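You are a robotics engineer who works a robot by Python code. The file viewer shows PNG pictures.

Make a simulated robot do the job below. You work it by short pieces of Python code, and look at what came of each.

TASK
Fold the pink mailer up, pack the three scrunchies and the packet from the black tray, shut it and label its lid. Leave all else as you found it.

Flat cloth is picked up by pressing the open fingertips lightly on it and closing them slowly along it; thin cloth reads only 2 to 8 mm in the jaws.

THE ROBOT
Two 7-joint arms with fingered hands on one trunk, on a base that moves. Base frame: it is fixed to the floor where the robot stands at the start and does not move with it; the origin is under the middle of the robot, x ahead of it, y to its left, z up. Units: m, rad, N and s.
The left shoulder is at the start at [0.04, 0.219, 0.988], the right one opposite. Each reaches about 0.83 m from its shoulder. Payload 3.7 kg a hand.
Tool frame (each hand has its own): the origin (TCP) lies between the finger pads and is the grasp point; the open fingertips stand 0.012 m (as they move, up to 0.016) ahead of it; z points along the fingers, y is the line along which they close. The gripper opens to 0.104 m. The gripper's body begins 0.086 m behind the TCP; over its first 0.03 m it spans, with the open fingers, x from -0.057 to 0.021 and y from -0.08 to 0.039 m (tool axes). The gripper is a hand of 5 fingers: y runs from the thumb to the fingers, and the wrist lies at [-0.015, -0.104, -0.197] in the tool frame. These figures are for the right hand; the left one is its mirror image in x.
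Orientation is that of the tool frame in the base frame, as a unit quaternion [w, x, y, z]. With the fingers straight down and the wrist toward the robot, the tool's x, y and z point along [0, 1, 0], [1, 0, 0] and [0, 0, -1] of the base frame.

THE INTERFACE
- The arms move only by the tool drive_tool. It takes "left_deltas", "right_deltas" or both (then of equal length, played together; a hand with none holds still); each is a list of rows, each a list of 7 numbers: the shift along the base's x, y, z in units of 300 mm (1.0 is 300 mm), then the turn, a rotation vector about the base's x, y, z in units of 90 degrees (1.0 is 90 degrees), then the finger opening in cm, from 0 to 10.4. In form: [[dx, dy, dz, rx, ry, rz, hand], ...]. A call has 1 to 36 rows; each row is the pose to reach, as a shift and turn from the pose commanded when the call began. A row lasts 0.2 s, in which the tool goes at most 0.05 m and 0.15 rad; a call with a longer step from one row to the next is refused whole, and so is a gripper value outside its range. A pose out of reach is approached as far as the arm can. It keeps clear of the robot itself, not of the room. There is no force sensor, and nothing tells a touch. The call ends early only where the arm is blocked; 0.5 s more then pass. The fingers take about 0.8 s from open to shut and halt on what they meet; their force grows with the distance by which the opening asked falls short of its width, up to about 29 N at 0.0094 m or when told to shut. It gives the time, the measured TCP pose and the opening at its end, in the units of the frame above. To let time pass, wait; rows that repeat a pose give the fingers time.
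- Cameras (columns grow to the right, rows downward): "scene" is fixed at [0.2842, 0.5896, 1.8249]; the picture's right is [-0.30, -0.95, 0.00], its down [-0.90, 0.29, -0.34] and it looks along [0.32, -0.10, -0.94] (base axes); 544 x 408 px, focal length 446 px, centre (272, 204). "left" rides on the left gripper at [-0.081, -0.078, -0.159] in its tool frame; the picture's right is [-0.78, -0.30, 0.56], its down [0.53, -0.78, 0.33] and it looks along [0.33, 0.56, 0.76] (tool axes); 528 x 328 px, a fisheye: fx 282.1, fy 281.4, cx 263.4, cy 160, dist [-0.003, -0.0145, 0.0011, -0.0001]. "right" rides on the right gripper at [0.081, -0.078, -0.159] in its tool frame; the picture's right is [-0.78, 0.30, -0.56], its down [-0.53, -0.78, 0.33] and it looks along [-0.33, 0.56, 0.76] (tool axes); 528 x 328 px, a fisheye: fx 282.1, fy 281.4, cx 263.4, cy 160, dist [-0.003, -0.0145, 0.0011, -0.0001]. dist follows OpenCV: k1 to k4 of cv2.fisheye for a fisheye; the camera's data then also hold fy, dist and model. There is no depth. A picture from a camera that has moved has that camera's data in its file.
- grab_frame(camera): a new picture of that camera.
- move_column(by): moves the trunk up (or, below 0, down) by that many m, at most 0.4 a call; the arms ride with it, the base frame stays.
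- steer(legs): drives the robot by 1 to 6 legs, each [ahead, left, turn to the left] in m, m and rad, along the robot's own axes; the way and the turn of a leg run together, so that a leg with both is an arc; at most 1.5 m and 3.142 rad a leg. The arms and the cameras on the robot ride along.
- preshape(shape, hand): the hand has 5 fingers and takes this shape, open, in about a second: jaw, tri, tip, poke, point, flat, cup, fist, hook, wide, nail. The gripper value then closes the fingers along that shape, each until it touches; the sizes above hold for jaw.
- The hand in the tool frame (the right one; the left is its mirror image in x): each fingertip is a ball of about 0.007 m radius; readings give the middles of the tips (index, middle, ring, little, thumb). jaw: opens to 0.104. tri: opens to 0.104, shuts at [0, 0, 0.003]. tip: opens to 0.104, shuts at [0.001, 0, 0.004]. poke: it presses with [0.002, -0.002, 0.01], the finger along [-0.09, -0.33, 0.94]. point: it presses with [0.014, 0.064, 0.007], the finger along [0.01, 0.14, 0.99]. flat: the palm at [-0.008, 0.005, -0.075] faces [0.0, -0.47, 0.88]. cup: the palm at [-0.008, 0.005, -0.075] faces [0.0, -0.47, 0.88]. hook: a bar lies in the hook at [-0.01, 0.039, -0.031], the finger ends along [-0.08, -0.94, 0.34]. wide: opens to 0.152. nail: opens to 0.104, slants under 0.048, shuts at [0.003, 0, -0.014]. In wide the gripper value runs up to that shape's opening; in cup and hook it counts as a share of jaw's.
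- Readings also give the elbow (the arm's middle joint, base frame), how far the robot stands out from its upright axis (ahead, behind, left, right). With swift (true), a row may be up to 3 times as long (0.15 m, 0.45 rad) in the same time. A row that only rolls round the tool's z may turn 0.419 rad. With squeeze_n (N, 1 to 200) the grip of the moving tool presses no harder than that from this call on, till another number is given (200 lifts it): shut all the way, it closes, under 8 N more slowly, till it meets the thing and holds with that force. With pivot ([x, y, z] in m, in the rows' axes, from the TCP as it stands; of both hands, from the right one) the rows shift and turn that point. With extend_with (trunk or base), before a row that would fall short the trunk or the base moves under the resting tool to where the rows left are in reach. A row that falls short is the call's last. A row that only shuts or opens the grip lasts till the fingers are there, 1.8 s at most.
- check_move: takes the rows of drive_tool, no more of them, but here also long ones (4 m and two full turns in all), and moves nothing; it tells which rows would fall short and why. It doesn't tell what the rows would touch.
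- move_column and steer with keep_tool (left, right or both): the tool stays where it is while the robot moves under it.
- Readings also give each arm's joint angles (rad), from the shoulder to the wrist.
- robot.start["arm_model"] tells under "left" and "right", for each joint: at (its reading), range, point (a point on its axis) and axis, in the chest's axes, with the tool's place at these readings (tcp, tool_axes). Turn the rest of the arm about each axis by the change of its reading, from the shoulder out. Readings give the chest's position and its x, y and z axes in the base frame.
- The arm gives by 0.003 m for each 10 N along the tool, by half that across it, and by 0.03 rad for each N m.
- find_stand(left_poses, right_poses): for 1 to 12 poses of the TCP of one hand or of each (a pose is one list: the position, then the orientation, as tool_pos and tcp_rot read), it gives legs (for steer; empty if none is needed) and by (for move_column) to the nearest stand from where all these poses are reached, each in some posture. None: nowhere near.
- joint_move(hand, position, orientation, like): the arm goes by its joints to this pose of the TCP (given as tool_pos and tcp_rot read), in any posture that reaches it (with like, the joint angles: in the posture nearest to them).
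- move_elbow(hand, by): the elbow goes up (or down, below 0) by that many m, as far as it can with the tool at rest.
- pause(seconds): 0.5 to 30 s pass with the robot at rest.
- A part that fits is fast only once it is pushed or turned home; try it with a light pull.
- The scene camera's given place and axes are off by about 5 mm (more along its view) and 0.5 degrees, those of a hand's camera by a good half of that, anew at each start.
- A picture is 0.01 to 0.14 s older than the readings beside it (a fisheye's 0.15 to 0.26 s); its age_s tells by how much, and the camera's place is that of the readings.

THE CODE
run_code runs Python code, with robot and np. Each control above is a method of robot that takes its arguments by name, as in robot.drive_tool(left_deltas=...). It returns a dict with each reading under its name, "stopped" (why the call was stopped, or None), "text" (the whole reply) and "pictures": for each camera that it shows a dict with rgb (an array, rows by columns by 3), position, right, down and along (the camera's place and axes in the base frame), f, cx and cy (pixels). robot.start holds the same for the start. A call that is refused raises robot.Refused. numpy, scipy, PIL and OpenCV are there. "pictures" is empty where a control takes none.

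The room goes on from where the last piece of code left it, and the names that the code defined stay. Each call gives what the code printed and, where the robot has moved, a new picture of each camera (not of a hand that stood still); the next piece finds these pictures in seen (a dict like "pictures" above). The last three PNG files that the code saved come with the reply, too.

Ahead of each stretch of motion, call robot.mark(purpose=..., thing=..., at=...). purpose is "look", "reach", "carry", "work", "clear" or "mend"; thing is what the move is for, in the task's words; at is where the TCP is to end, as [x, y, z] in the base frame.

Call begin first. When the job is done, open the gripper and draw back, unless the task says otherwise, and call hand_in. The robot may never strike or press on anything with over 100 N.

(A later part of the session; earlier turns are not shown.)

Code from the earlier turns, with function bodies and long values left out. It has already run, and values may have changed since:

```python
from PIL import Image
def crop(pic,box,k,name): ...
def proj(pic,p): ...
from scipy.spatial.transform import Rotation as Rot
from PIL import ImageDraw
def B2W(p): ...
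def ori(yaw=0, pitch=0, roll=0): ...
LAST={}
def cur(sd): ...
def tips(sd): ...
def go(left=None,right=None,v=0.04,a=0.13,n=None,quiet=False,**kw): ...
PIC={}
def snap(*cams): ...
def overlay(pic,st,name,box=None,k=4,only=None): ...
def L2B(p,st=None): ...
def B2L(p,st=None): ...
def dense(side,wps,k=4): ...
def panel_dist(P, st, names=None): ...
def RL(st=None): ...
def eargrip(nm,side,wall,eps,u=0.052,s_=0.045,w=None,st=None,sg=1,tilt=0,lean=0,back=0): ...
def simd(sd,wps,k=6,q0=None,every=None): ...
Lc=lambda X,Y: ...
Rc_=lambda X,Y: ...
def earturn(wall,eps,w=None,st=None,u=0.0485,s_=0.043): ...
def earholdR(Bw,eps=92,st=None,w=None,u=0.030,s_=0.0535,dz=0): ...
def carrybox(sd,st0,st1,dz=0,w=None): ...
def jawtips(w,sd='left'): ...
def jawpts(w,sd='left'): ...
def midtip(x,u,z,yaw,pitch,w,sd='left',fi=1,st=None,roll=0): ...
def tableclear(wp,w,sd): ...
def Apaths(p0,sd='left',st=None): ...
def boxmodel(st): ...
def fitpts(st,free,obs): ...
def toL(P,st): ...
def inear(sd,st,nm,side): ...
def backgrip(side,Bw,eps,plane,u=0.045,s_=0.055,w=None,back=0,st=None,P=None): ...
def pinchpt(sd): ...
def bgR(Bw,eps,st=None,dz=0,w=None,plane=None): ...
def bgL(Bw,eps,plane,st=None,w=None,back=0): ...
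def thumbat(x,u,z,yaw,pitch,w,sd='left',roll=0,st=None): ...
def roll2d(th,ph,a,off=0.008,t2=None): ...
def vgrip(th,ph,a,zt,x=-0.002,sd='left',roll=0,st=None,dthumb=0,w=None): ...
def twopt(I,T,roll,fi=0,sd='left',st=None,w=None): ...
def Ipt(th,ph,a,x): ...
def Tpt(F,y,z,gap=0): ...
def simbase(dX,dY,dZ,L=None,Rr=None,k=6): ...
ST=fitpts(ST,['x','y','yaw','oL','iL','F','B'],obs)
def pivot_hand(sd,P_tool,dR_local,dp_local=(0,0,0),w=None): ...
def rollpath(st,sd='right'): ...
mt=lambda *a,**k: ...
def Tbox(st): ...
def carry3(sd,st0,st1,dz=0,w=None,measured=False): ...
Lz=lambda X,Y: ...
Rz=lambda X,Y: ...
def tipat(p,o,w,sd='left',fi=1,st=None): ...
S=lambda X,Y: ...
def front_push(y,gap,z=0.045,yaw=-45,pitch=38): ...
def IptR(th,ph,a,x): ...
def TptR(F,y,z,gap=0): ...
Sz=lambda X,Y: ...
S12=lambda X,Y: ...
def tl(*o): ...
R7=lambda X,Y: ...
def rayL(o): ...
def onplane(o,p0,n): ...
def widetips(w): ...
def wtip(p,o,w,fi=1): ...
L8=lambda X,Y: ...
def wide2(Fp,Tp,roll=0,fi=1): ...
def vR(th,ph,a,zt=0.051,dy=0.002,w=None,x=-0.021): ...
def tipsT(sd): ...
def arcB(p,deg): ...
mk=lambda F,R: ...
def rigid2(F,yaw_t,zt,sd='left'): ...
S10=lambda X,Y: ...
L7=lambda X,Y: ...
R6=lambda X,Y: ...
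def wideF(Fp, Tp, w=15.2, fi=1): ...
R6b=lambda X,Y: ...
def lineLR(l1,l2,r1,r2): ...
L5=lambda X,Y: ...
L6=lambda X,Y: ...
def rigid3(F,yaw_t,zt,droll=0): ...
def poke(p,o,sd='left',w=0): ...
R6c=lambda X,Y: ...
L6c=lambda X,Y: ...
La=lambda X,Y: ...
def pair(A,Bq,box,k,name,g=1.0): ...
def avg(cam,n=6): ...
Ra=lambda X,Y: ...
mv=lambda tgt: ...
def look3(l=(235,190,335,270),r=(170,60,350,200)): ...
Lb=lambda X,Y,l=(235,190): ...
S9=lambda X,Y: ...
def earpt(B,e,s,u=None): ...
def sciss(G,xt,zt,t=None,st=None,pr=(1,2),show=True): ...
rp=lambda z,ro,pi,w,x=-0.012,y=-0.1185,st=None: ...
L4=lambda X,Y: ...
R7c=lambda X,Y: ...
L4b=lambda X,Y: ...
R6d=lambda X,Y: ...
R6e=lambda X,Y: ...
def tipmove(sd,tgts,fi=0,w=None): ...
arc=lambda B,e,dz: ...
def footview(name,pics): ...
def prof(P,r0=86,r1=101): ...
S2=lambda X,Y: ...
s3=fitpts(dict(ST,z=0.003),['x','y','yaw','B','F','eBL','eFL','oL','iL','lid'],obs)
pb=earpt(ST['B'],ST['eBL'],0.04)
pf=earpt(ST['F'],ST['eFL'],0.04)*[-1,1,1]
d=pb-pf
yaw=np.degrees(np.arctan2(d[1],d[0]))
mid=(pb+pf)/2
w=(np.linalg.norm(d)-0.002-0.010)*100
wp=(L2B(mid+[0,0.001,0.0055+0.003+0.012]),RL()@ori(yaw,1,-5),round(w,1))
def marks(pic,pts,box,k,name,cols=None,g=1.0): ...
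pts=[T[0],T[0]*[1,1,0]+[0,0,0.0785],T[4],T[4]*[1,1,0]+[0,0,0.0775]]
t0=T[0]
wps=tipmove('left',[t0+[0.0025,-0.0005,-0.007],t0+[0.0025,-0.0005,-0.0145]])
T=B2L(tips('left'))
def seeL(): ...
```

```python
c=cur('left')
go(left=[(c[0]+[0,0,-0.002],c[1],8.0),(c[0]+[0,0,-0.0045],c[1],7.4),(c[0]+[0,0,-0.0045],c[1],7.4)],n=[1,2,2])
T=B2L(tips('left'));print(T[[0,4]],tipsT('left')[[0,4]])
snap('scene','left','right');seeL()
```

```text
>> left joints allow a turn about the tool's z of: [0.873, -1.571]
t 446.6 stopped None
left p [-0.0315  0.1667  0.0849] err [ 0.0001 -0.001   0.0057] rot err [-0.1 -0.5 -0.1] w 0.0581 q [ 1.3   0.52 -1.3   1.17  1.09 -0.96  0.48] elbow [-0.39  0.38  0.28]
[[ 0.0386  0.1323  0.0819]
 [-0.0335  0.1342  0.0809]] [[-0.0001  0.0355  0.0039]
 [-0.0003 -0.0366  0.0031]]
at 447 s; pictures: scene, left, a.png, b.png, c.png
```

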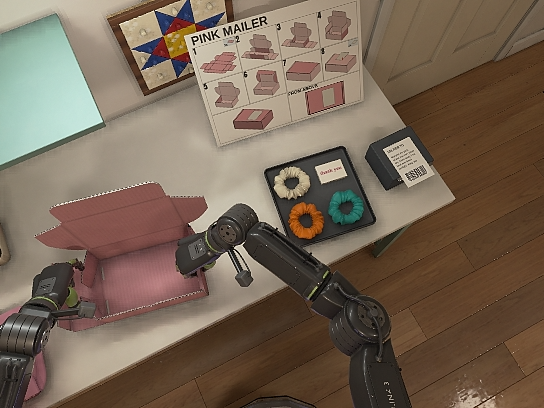

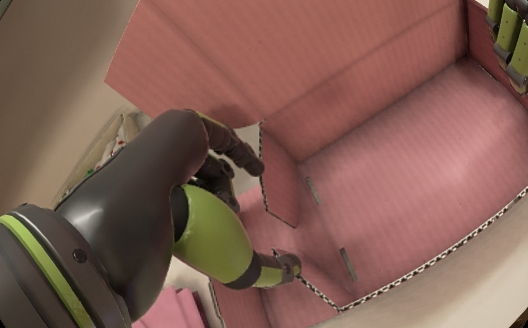

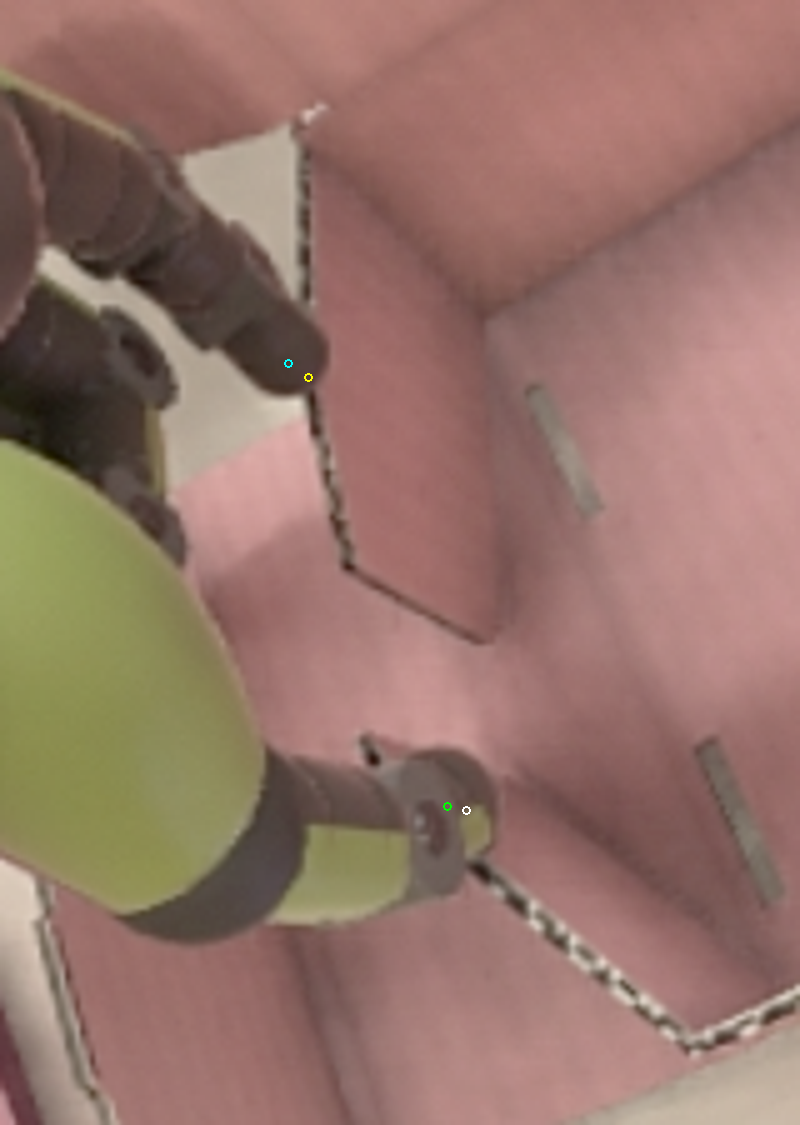

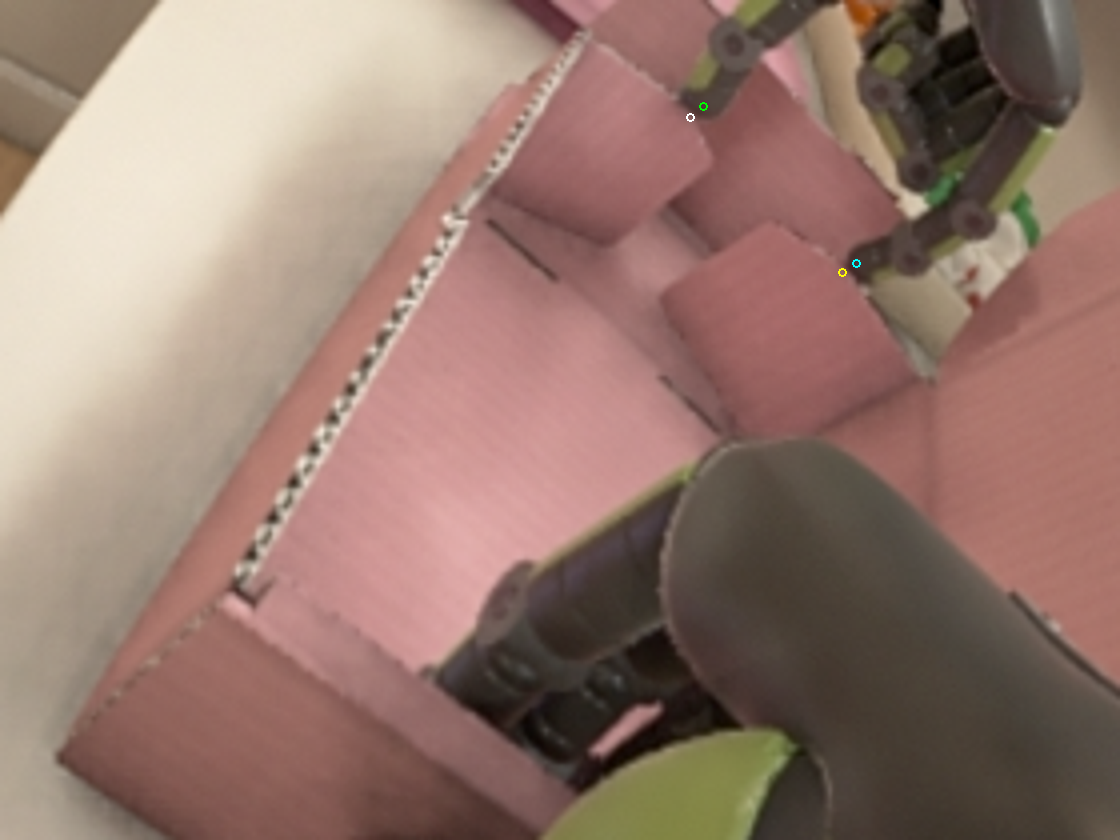

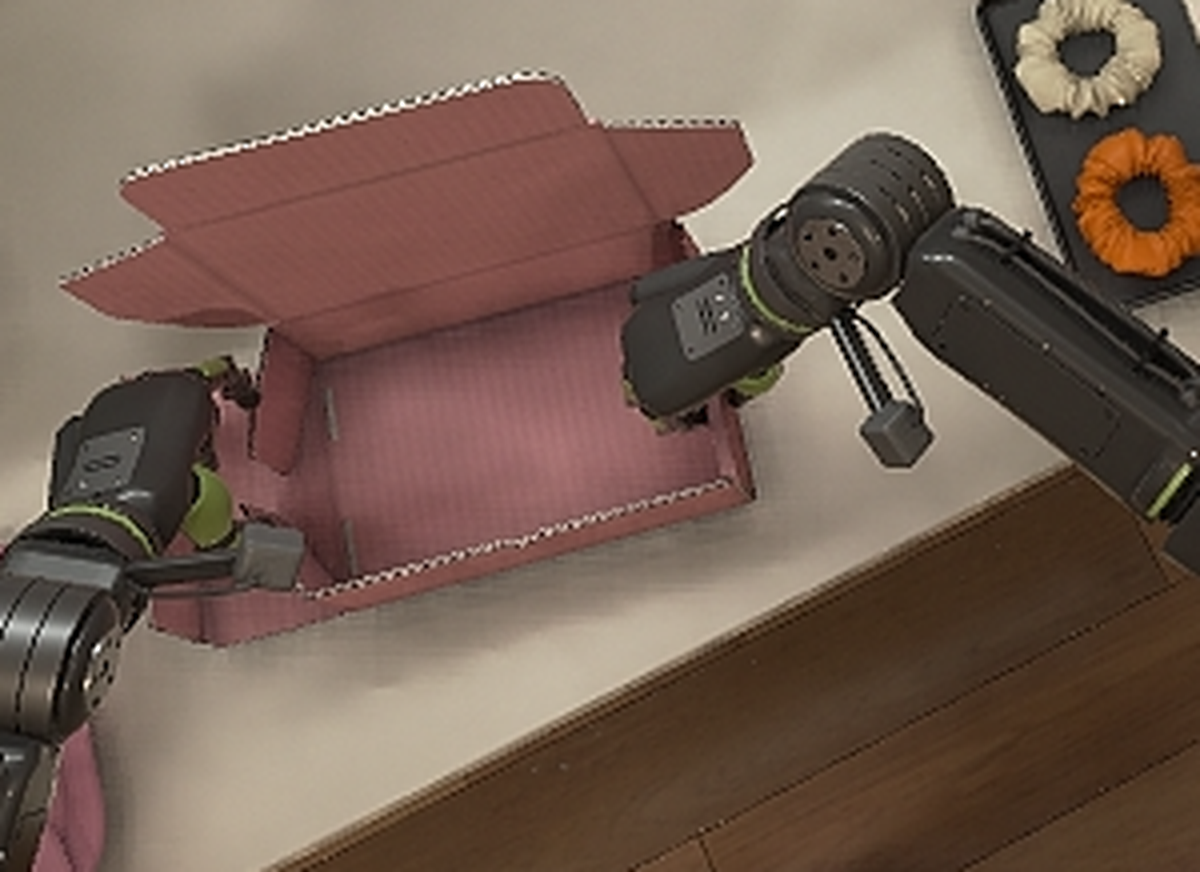

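```python
R4=lambda X,Y:(PIC['right'],160+X/4-0.5,Y/4-0.5)
L5=lambda X,Y:(PIC['left'],200+X/5-0.5,100+Y/5-0.5)
obs=[S(166,236)+('lid',2),S(595,124)+('lid',3),S(270,324)+('B',2),S(673,225)+('B',3),S(755,498)+('base',0),S(317,360)+('base',2),
R4(243,590)+('F',3),R4(588,35)+('F',2),R4(932,380)+('B',2),R4(778,224)+('eBL',3),R4(712,158)+('eFL',3),R4(662,297)+('eBL',1),R4(612,245)+('eFL',1),R4(58,757)+('base',0),
L5(303,122)+('B',2),L5(487,318)+('base',2),L5(692,1048)+('F',2),L5(348,568)+('eBL',3),L5(485,643)+('eBL',1),L5(368,740)+('eFL',3)]
s3=fitpts(dict(ST,z=0.003),['x','y','yaw','B','F','eBL','eFL','lid'],obs)
overlay(PIC['left'],s3,'a.png',(200,0,528,328),3)
crop(PIC['right'],(170,60,350,200),6,'b.png')
print(LAST['left_width'],tipsT('left')[[0,4]])
```

```text
{'x': -0.0606, 'y': 0.0365, 'yaw': -11.4527, 'B': 86.3321, 'F': 90.4507, 'eBL': 69.908, 'eFL': 61.8199, 'lid': 1.2218} res [ 0.5 -0.4  1.6  0.1  0.4  0.1  0.7 -1.4  0.6  1.2  0.   0.6 -1.5  1.   0.3  0.3 -1.2  0.4 -1.8 -0.1 -0.   2.6 -0.2  2.2 -2.5  1.1  0.4 -0.4 -1.3
  1.2 -2.5  1.7  0.5  0.8 -1.2 -0.8  0.3 -1.8 -1.7  0.1]
0.0581 [[-0.0001  0.0355  0.0039]
 [-0.0003 -0.0366  0.0031]]
at 447 s; pictures: a.png, b.png
```

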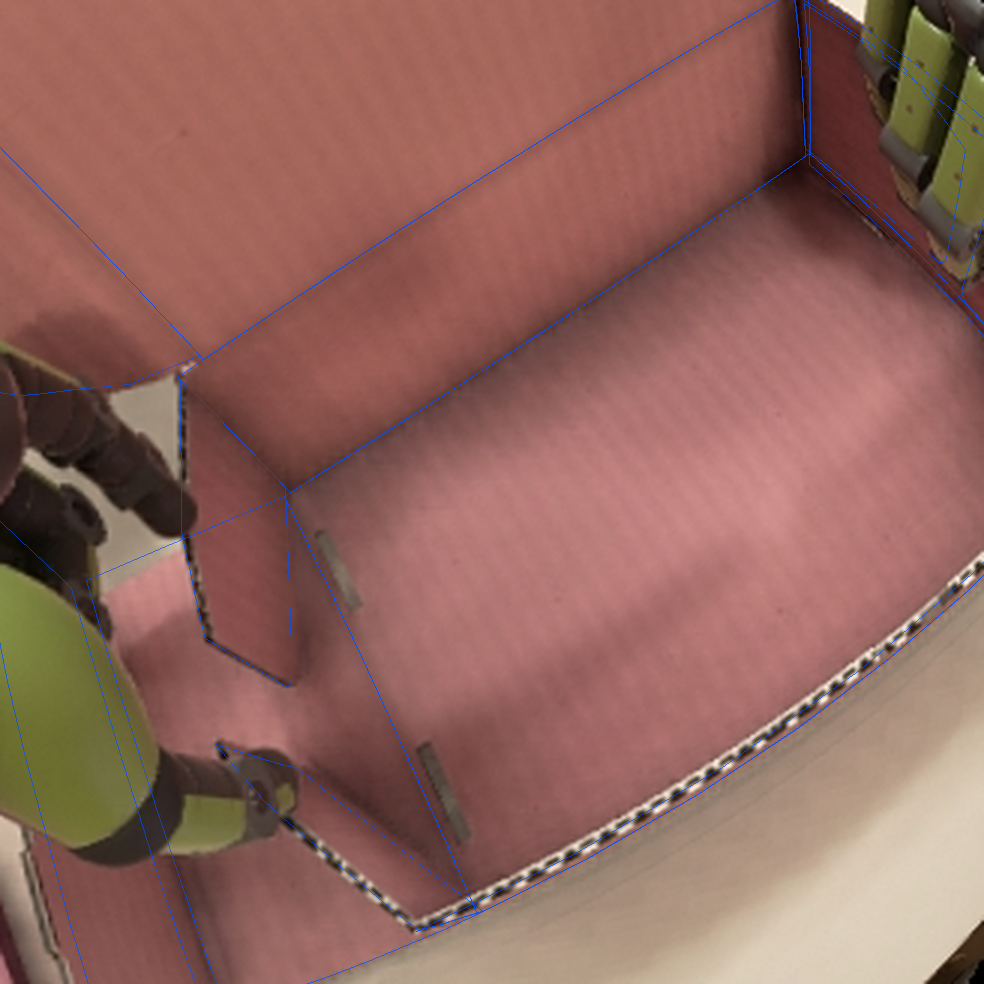

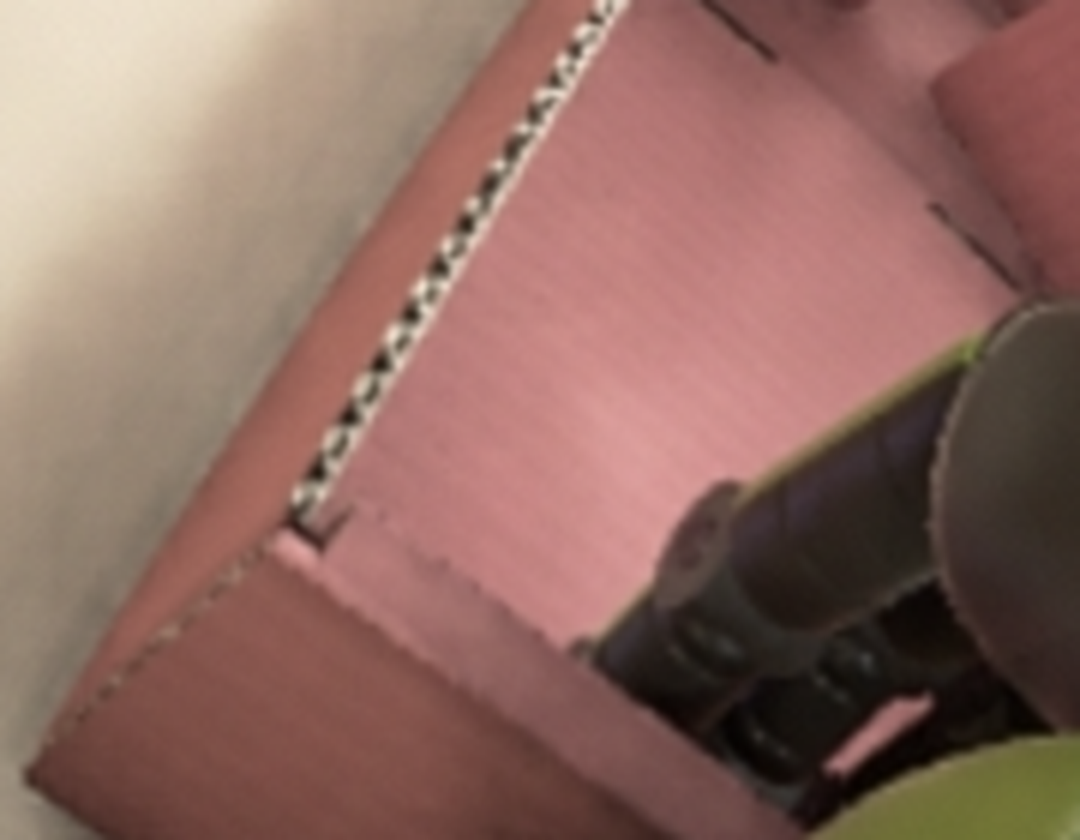

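```python
ST.update({k:v for k,v in s3.items() if k!='z'});s2=dict(ST,z=0.003)
c=cur('left')
Rn=RL()@Rot.from_euler('y',3.5,degrees=True).as_matrix()@RL().T@c[1]
print(RL().T@Rn@np.array([0,0.036,0]),RL().T@c[1]@np.array([0,0.036,0]))
go(left=[(c[0]+RL()@np.array([-0.0015,0,-0.0048]),Rn,7.4)],n=[3])
T=B2L(tips('left'));print(T[[0,4]],tipsT('left')[[0,4]])
snap('scene','left','right');seeL()
```

```text
[ 0.036  -0.001  -0.0016] [ 0.036  -0.001   0.0006]
>> left joints allow a turn about the tool's z of: [0.873, -1.396]
t 448.0 stopped None
left p [-0.0322  0.168   0.0866] err [0.0008 0.0001 0.0122] rot err [-0.8 -2.1  0.4] w 0.0716 q [ 1.31  0.5  -1.29  1.13  1.12 -0.99  0.46] elbow [-0.38  0.37  0.28]
[[ 0.045   0.1346  0.0816]
 [-0.0433  0.1351  0.0842]] [[ 0.0015  0.0433  0.0047]
 [-0.0001 -0.045   0.0026]]
at 448 s; pictures: scene, left, a.png, b.png, c.png
```

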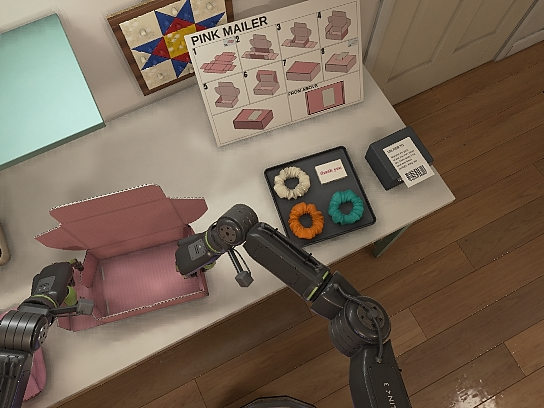

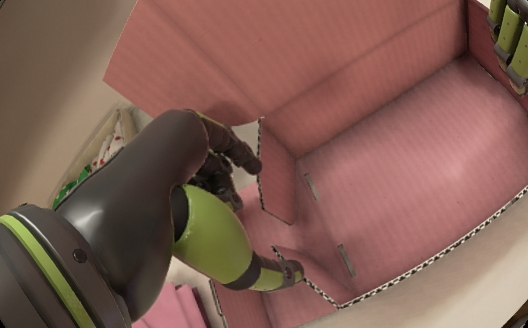

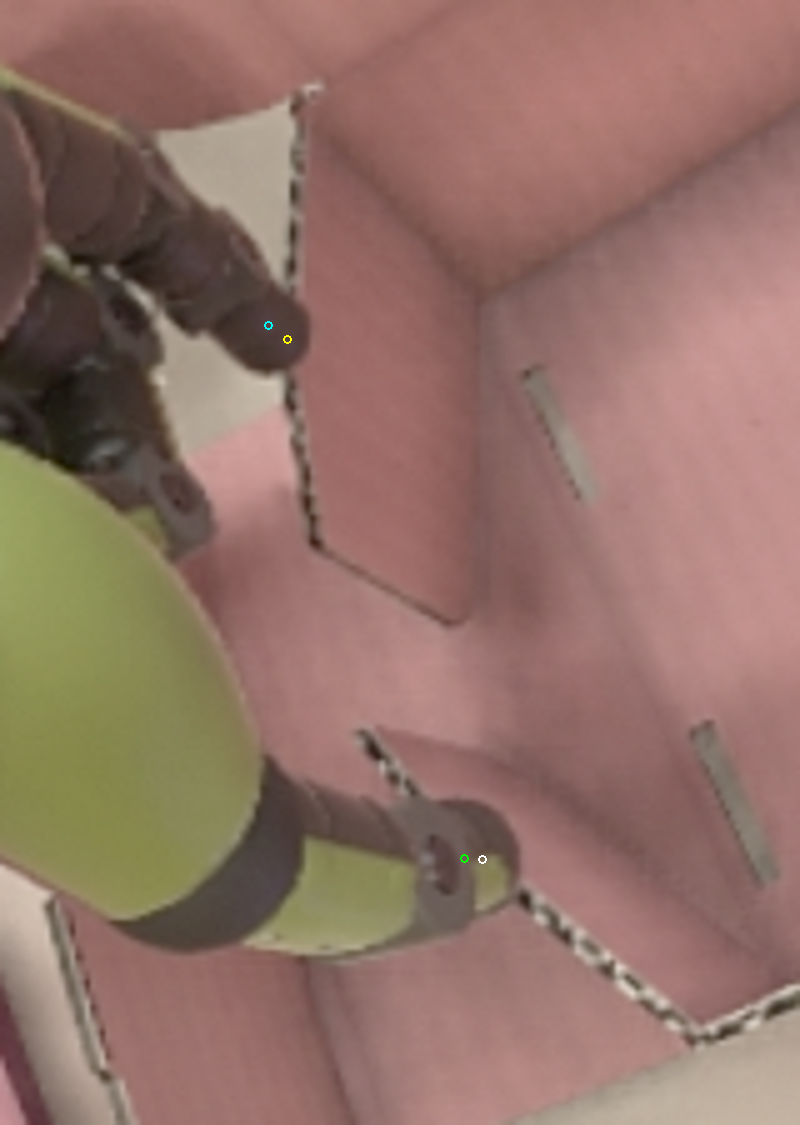

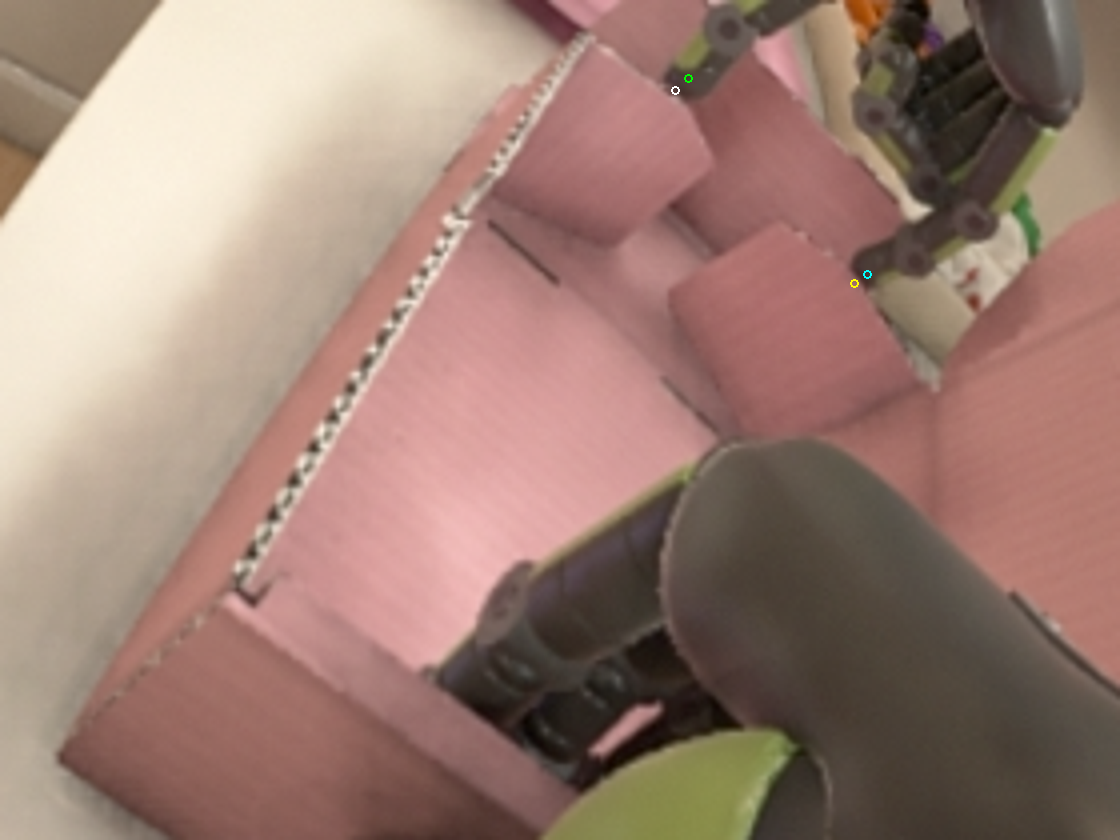

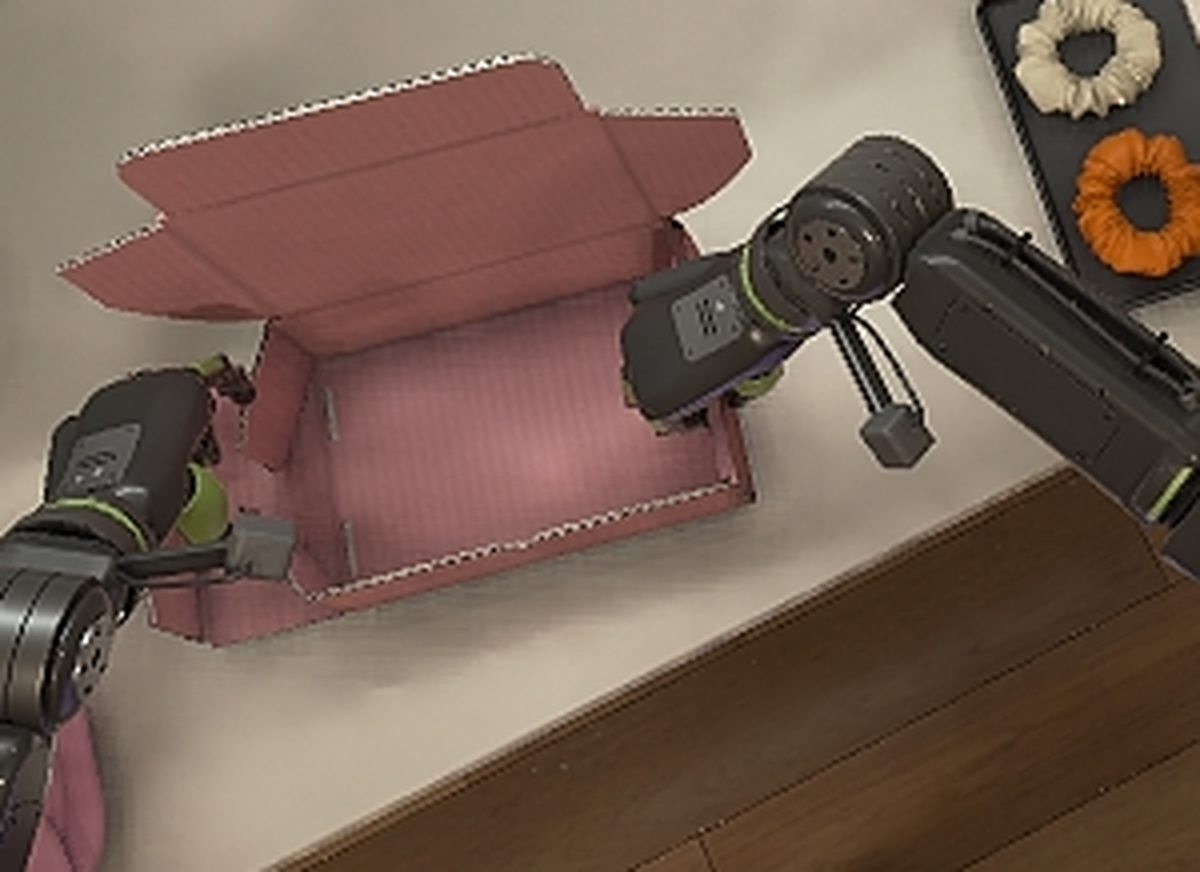

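```python
def rotabout(sd,pivT,rv_local,shift_local,w=None,base=None):
    c=base or cur(sd)
    Rr=RL()@Rot.from_rotvec(np.radians(rv_local)).as_matrix()@RL().T
    pv=c[0]+c[1]@np.array(pivT)
    return (pv+Rr@(c[0]-pv)+RL()@np.array(shift_local),Rr@c[1],c[2] if w is None else w)
iT=tipsT('left')[0]
w1=rotabout('left',iT,[0,0,2.2],[-0.0045,0,0.001])
w2=rotabout('left',iT,[0,-2.0,2.2],[-0.0062,0,0.002])
go(left=[w1,w2],n=[2,2])
T=B2L(tips('left'));print(T[[0,4]],tipsT('left')[[0,4]])
snap('scene','left','right');seeL()
```

```text
>> left joints allow a turn about the tool's z of: [1.047, -1.571]
t 449.3 stopped None
left p [-0.0383  0.1657  0.0859] err [ 0.0014 -0.0018  0.011 ] rot err [-0.2 -1.5  0.3] w 0.0771 q [ 1.3   0.53 -1.3   1.21  1.04 -0.99  0.57] elbow [-0.38  0.38  0.27]
[[ 0.0436  0.1306  0.0828]
 [-0.0478  0.1307  0.0819]] [[-0.0009  0.0473  0.0041]
 [ 0.0006 -0.0441  0.0032]]
at 449 s; pictures: scene, left, a.png, b.png, c.png
```

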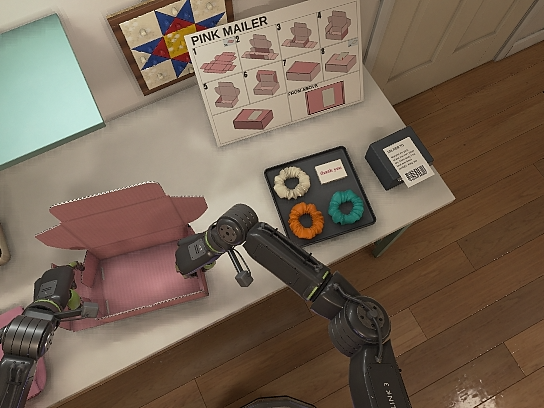

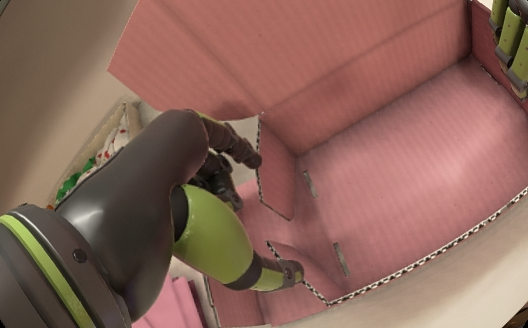

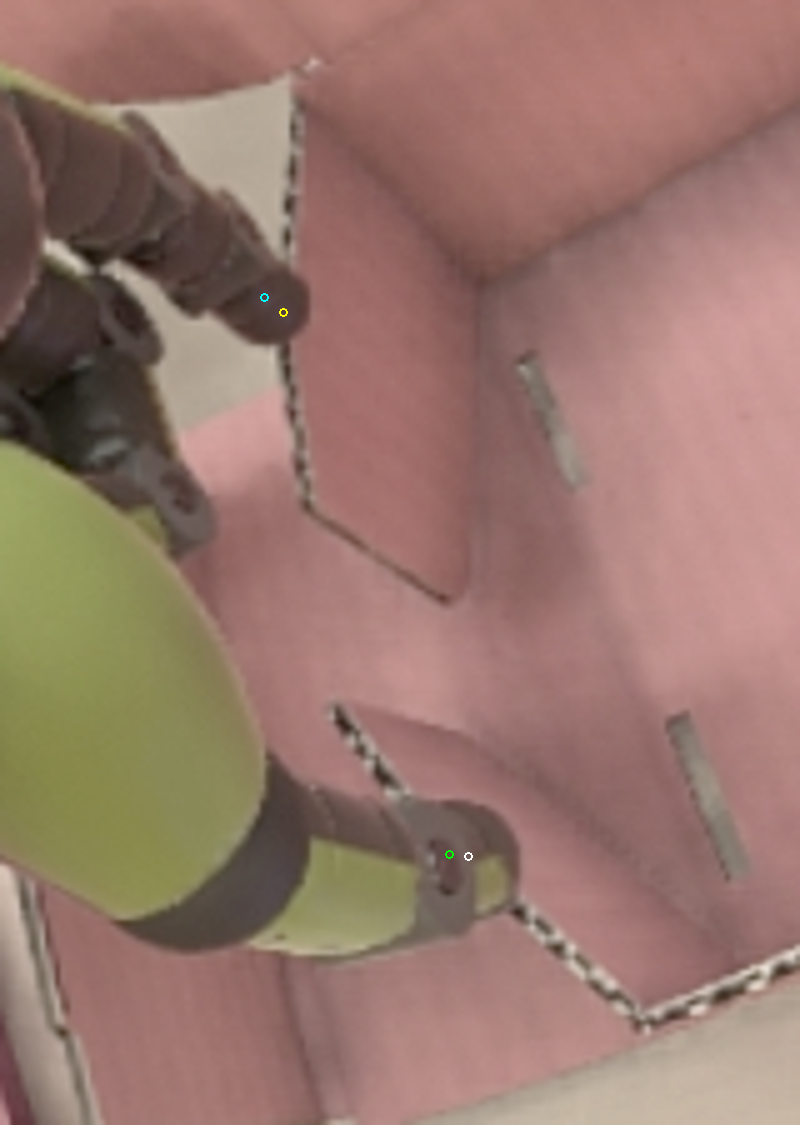

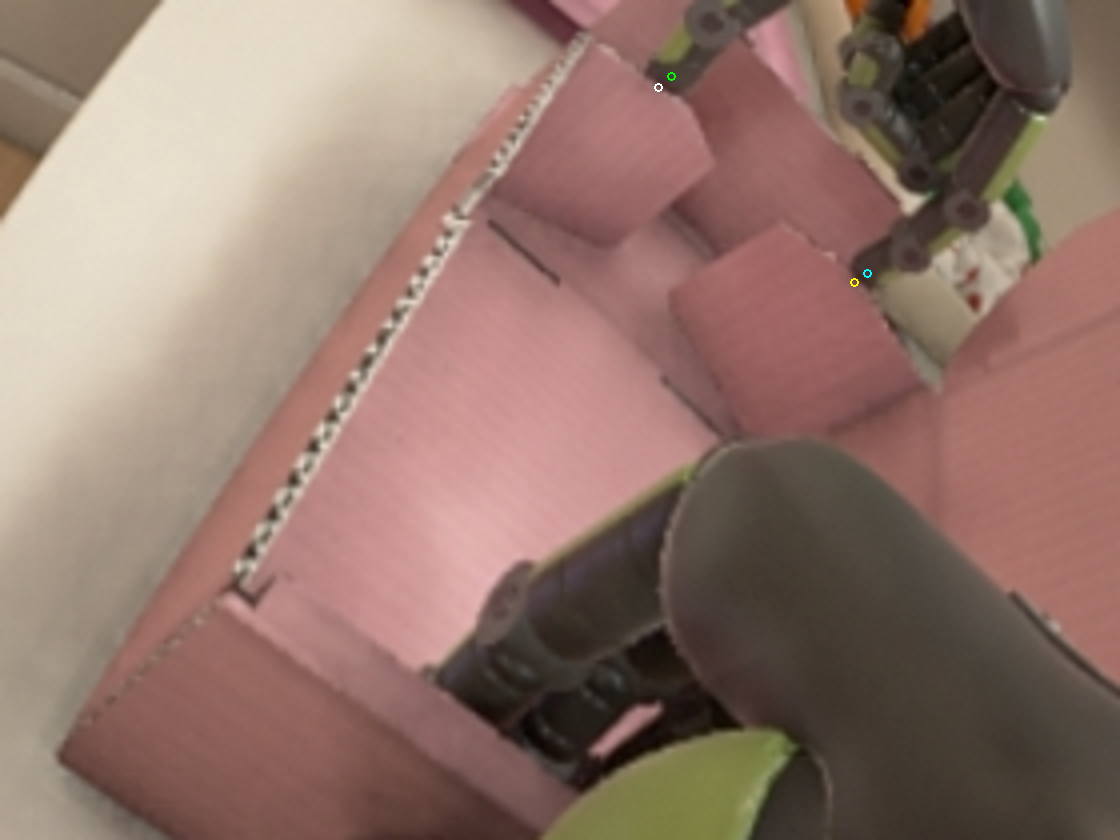

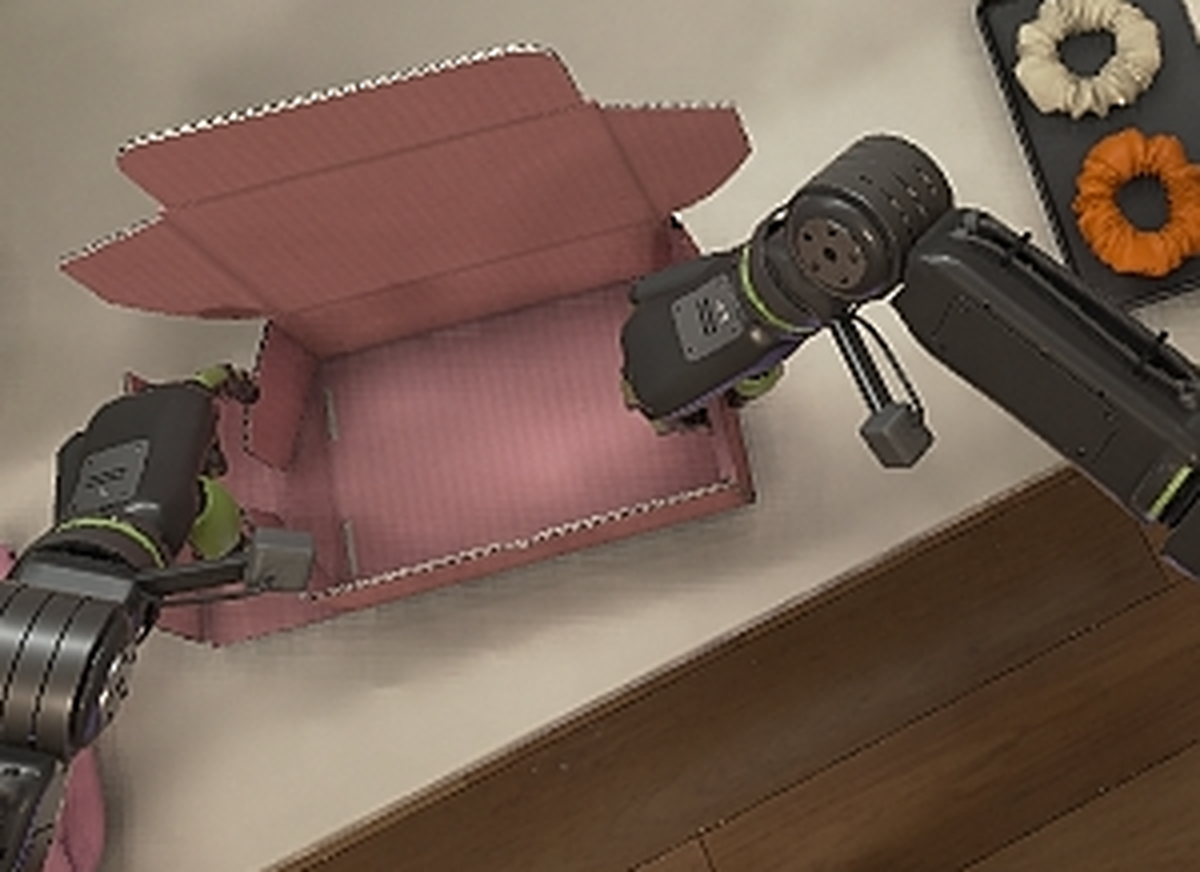

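```python
c=cur('left')
go(left=[(c[0]+[0,0,-0.001],c[1],6.6),(c[0]+[0,0,-0.001],c[1],6.6)],n=[2,2])
T=B2L(tips('left'));print(T[[0,4]],tipsT('left')[[0,4]])
snap('scene','left','right');seeL()
```

```text
>> left joints allow a turn about the tool's z of: [1.047, -1.396]
t 452.2 stopped None
left p [-0.0389  0.1662  0.0827] err [ 0.0008 -0.0013  0.0088] rot err [0.1 0.2 0.2] w 0.0653 q [ 1.31  0.51 -1.3   1.18  1.08 -1.01  0.54] elbow [-0.38  0.37  0.28]
[[ 0.0359  0.1316  0.0781]
 [-0.0465  0.1308  0.081 ]] [[-0.0001  0.0405  0.0041]
 [ 0.0001 -0.042   0.0022]]
at 452 s; pictures: scene, left, a.png, b.png, c.png
```

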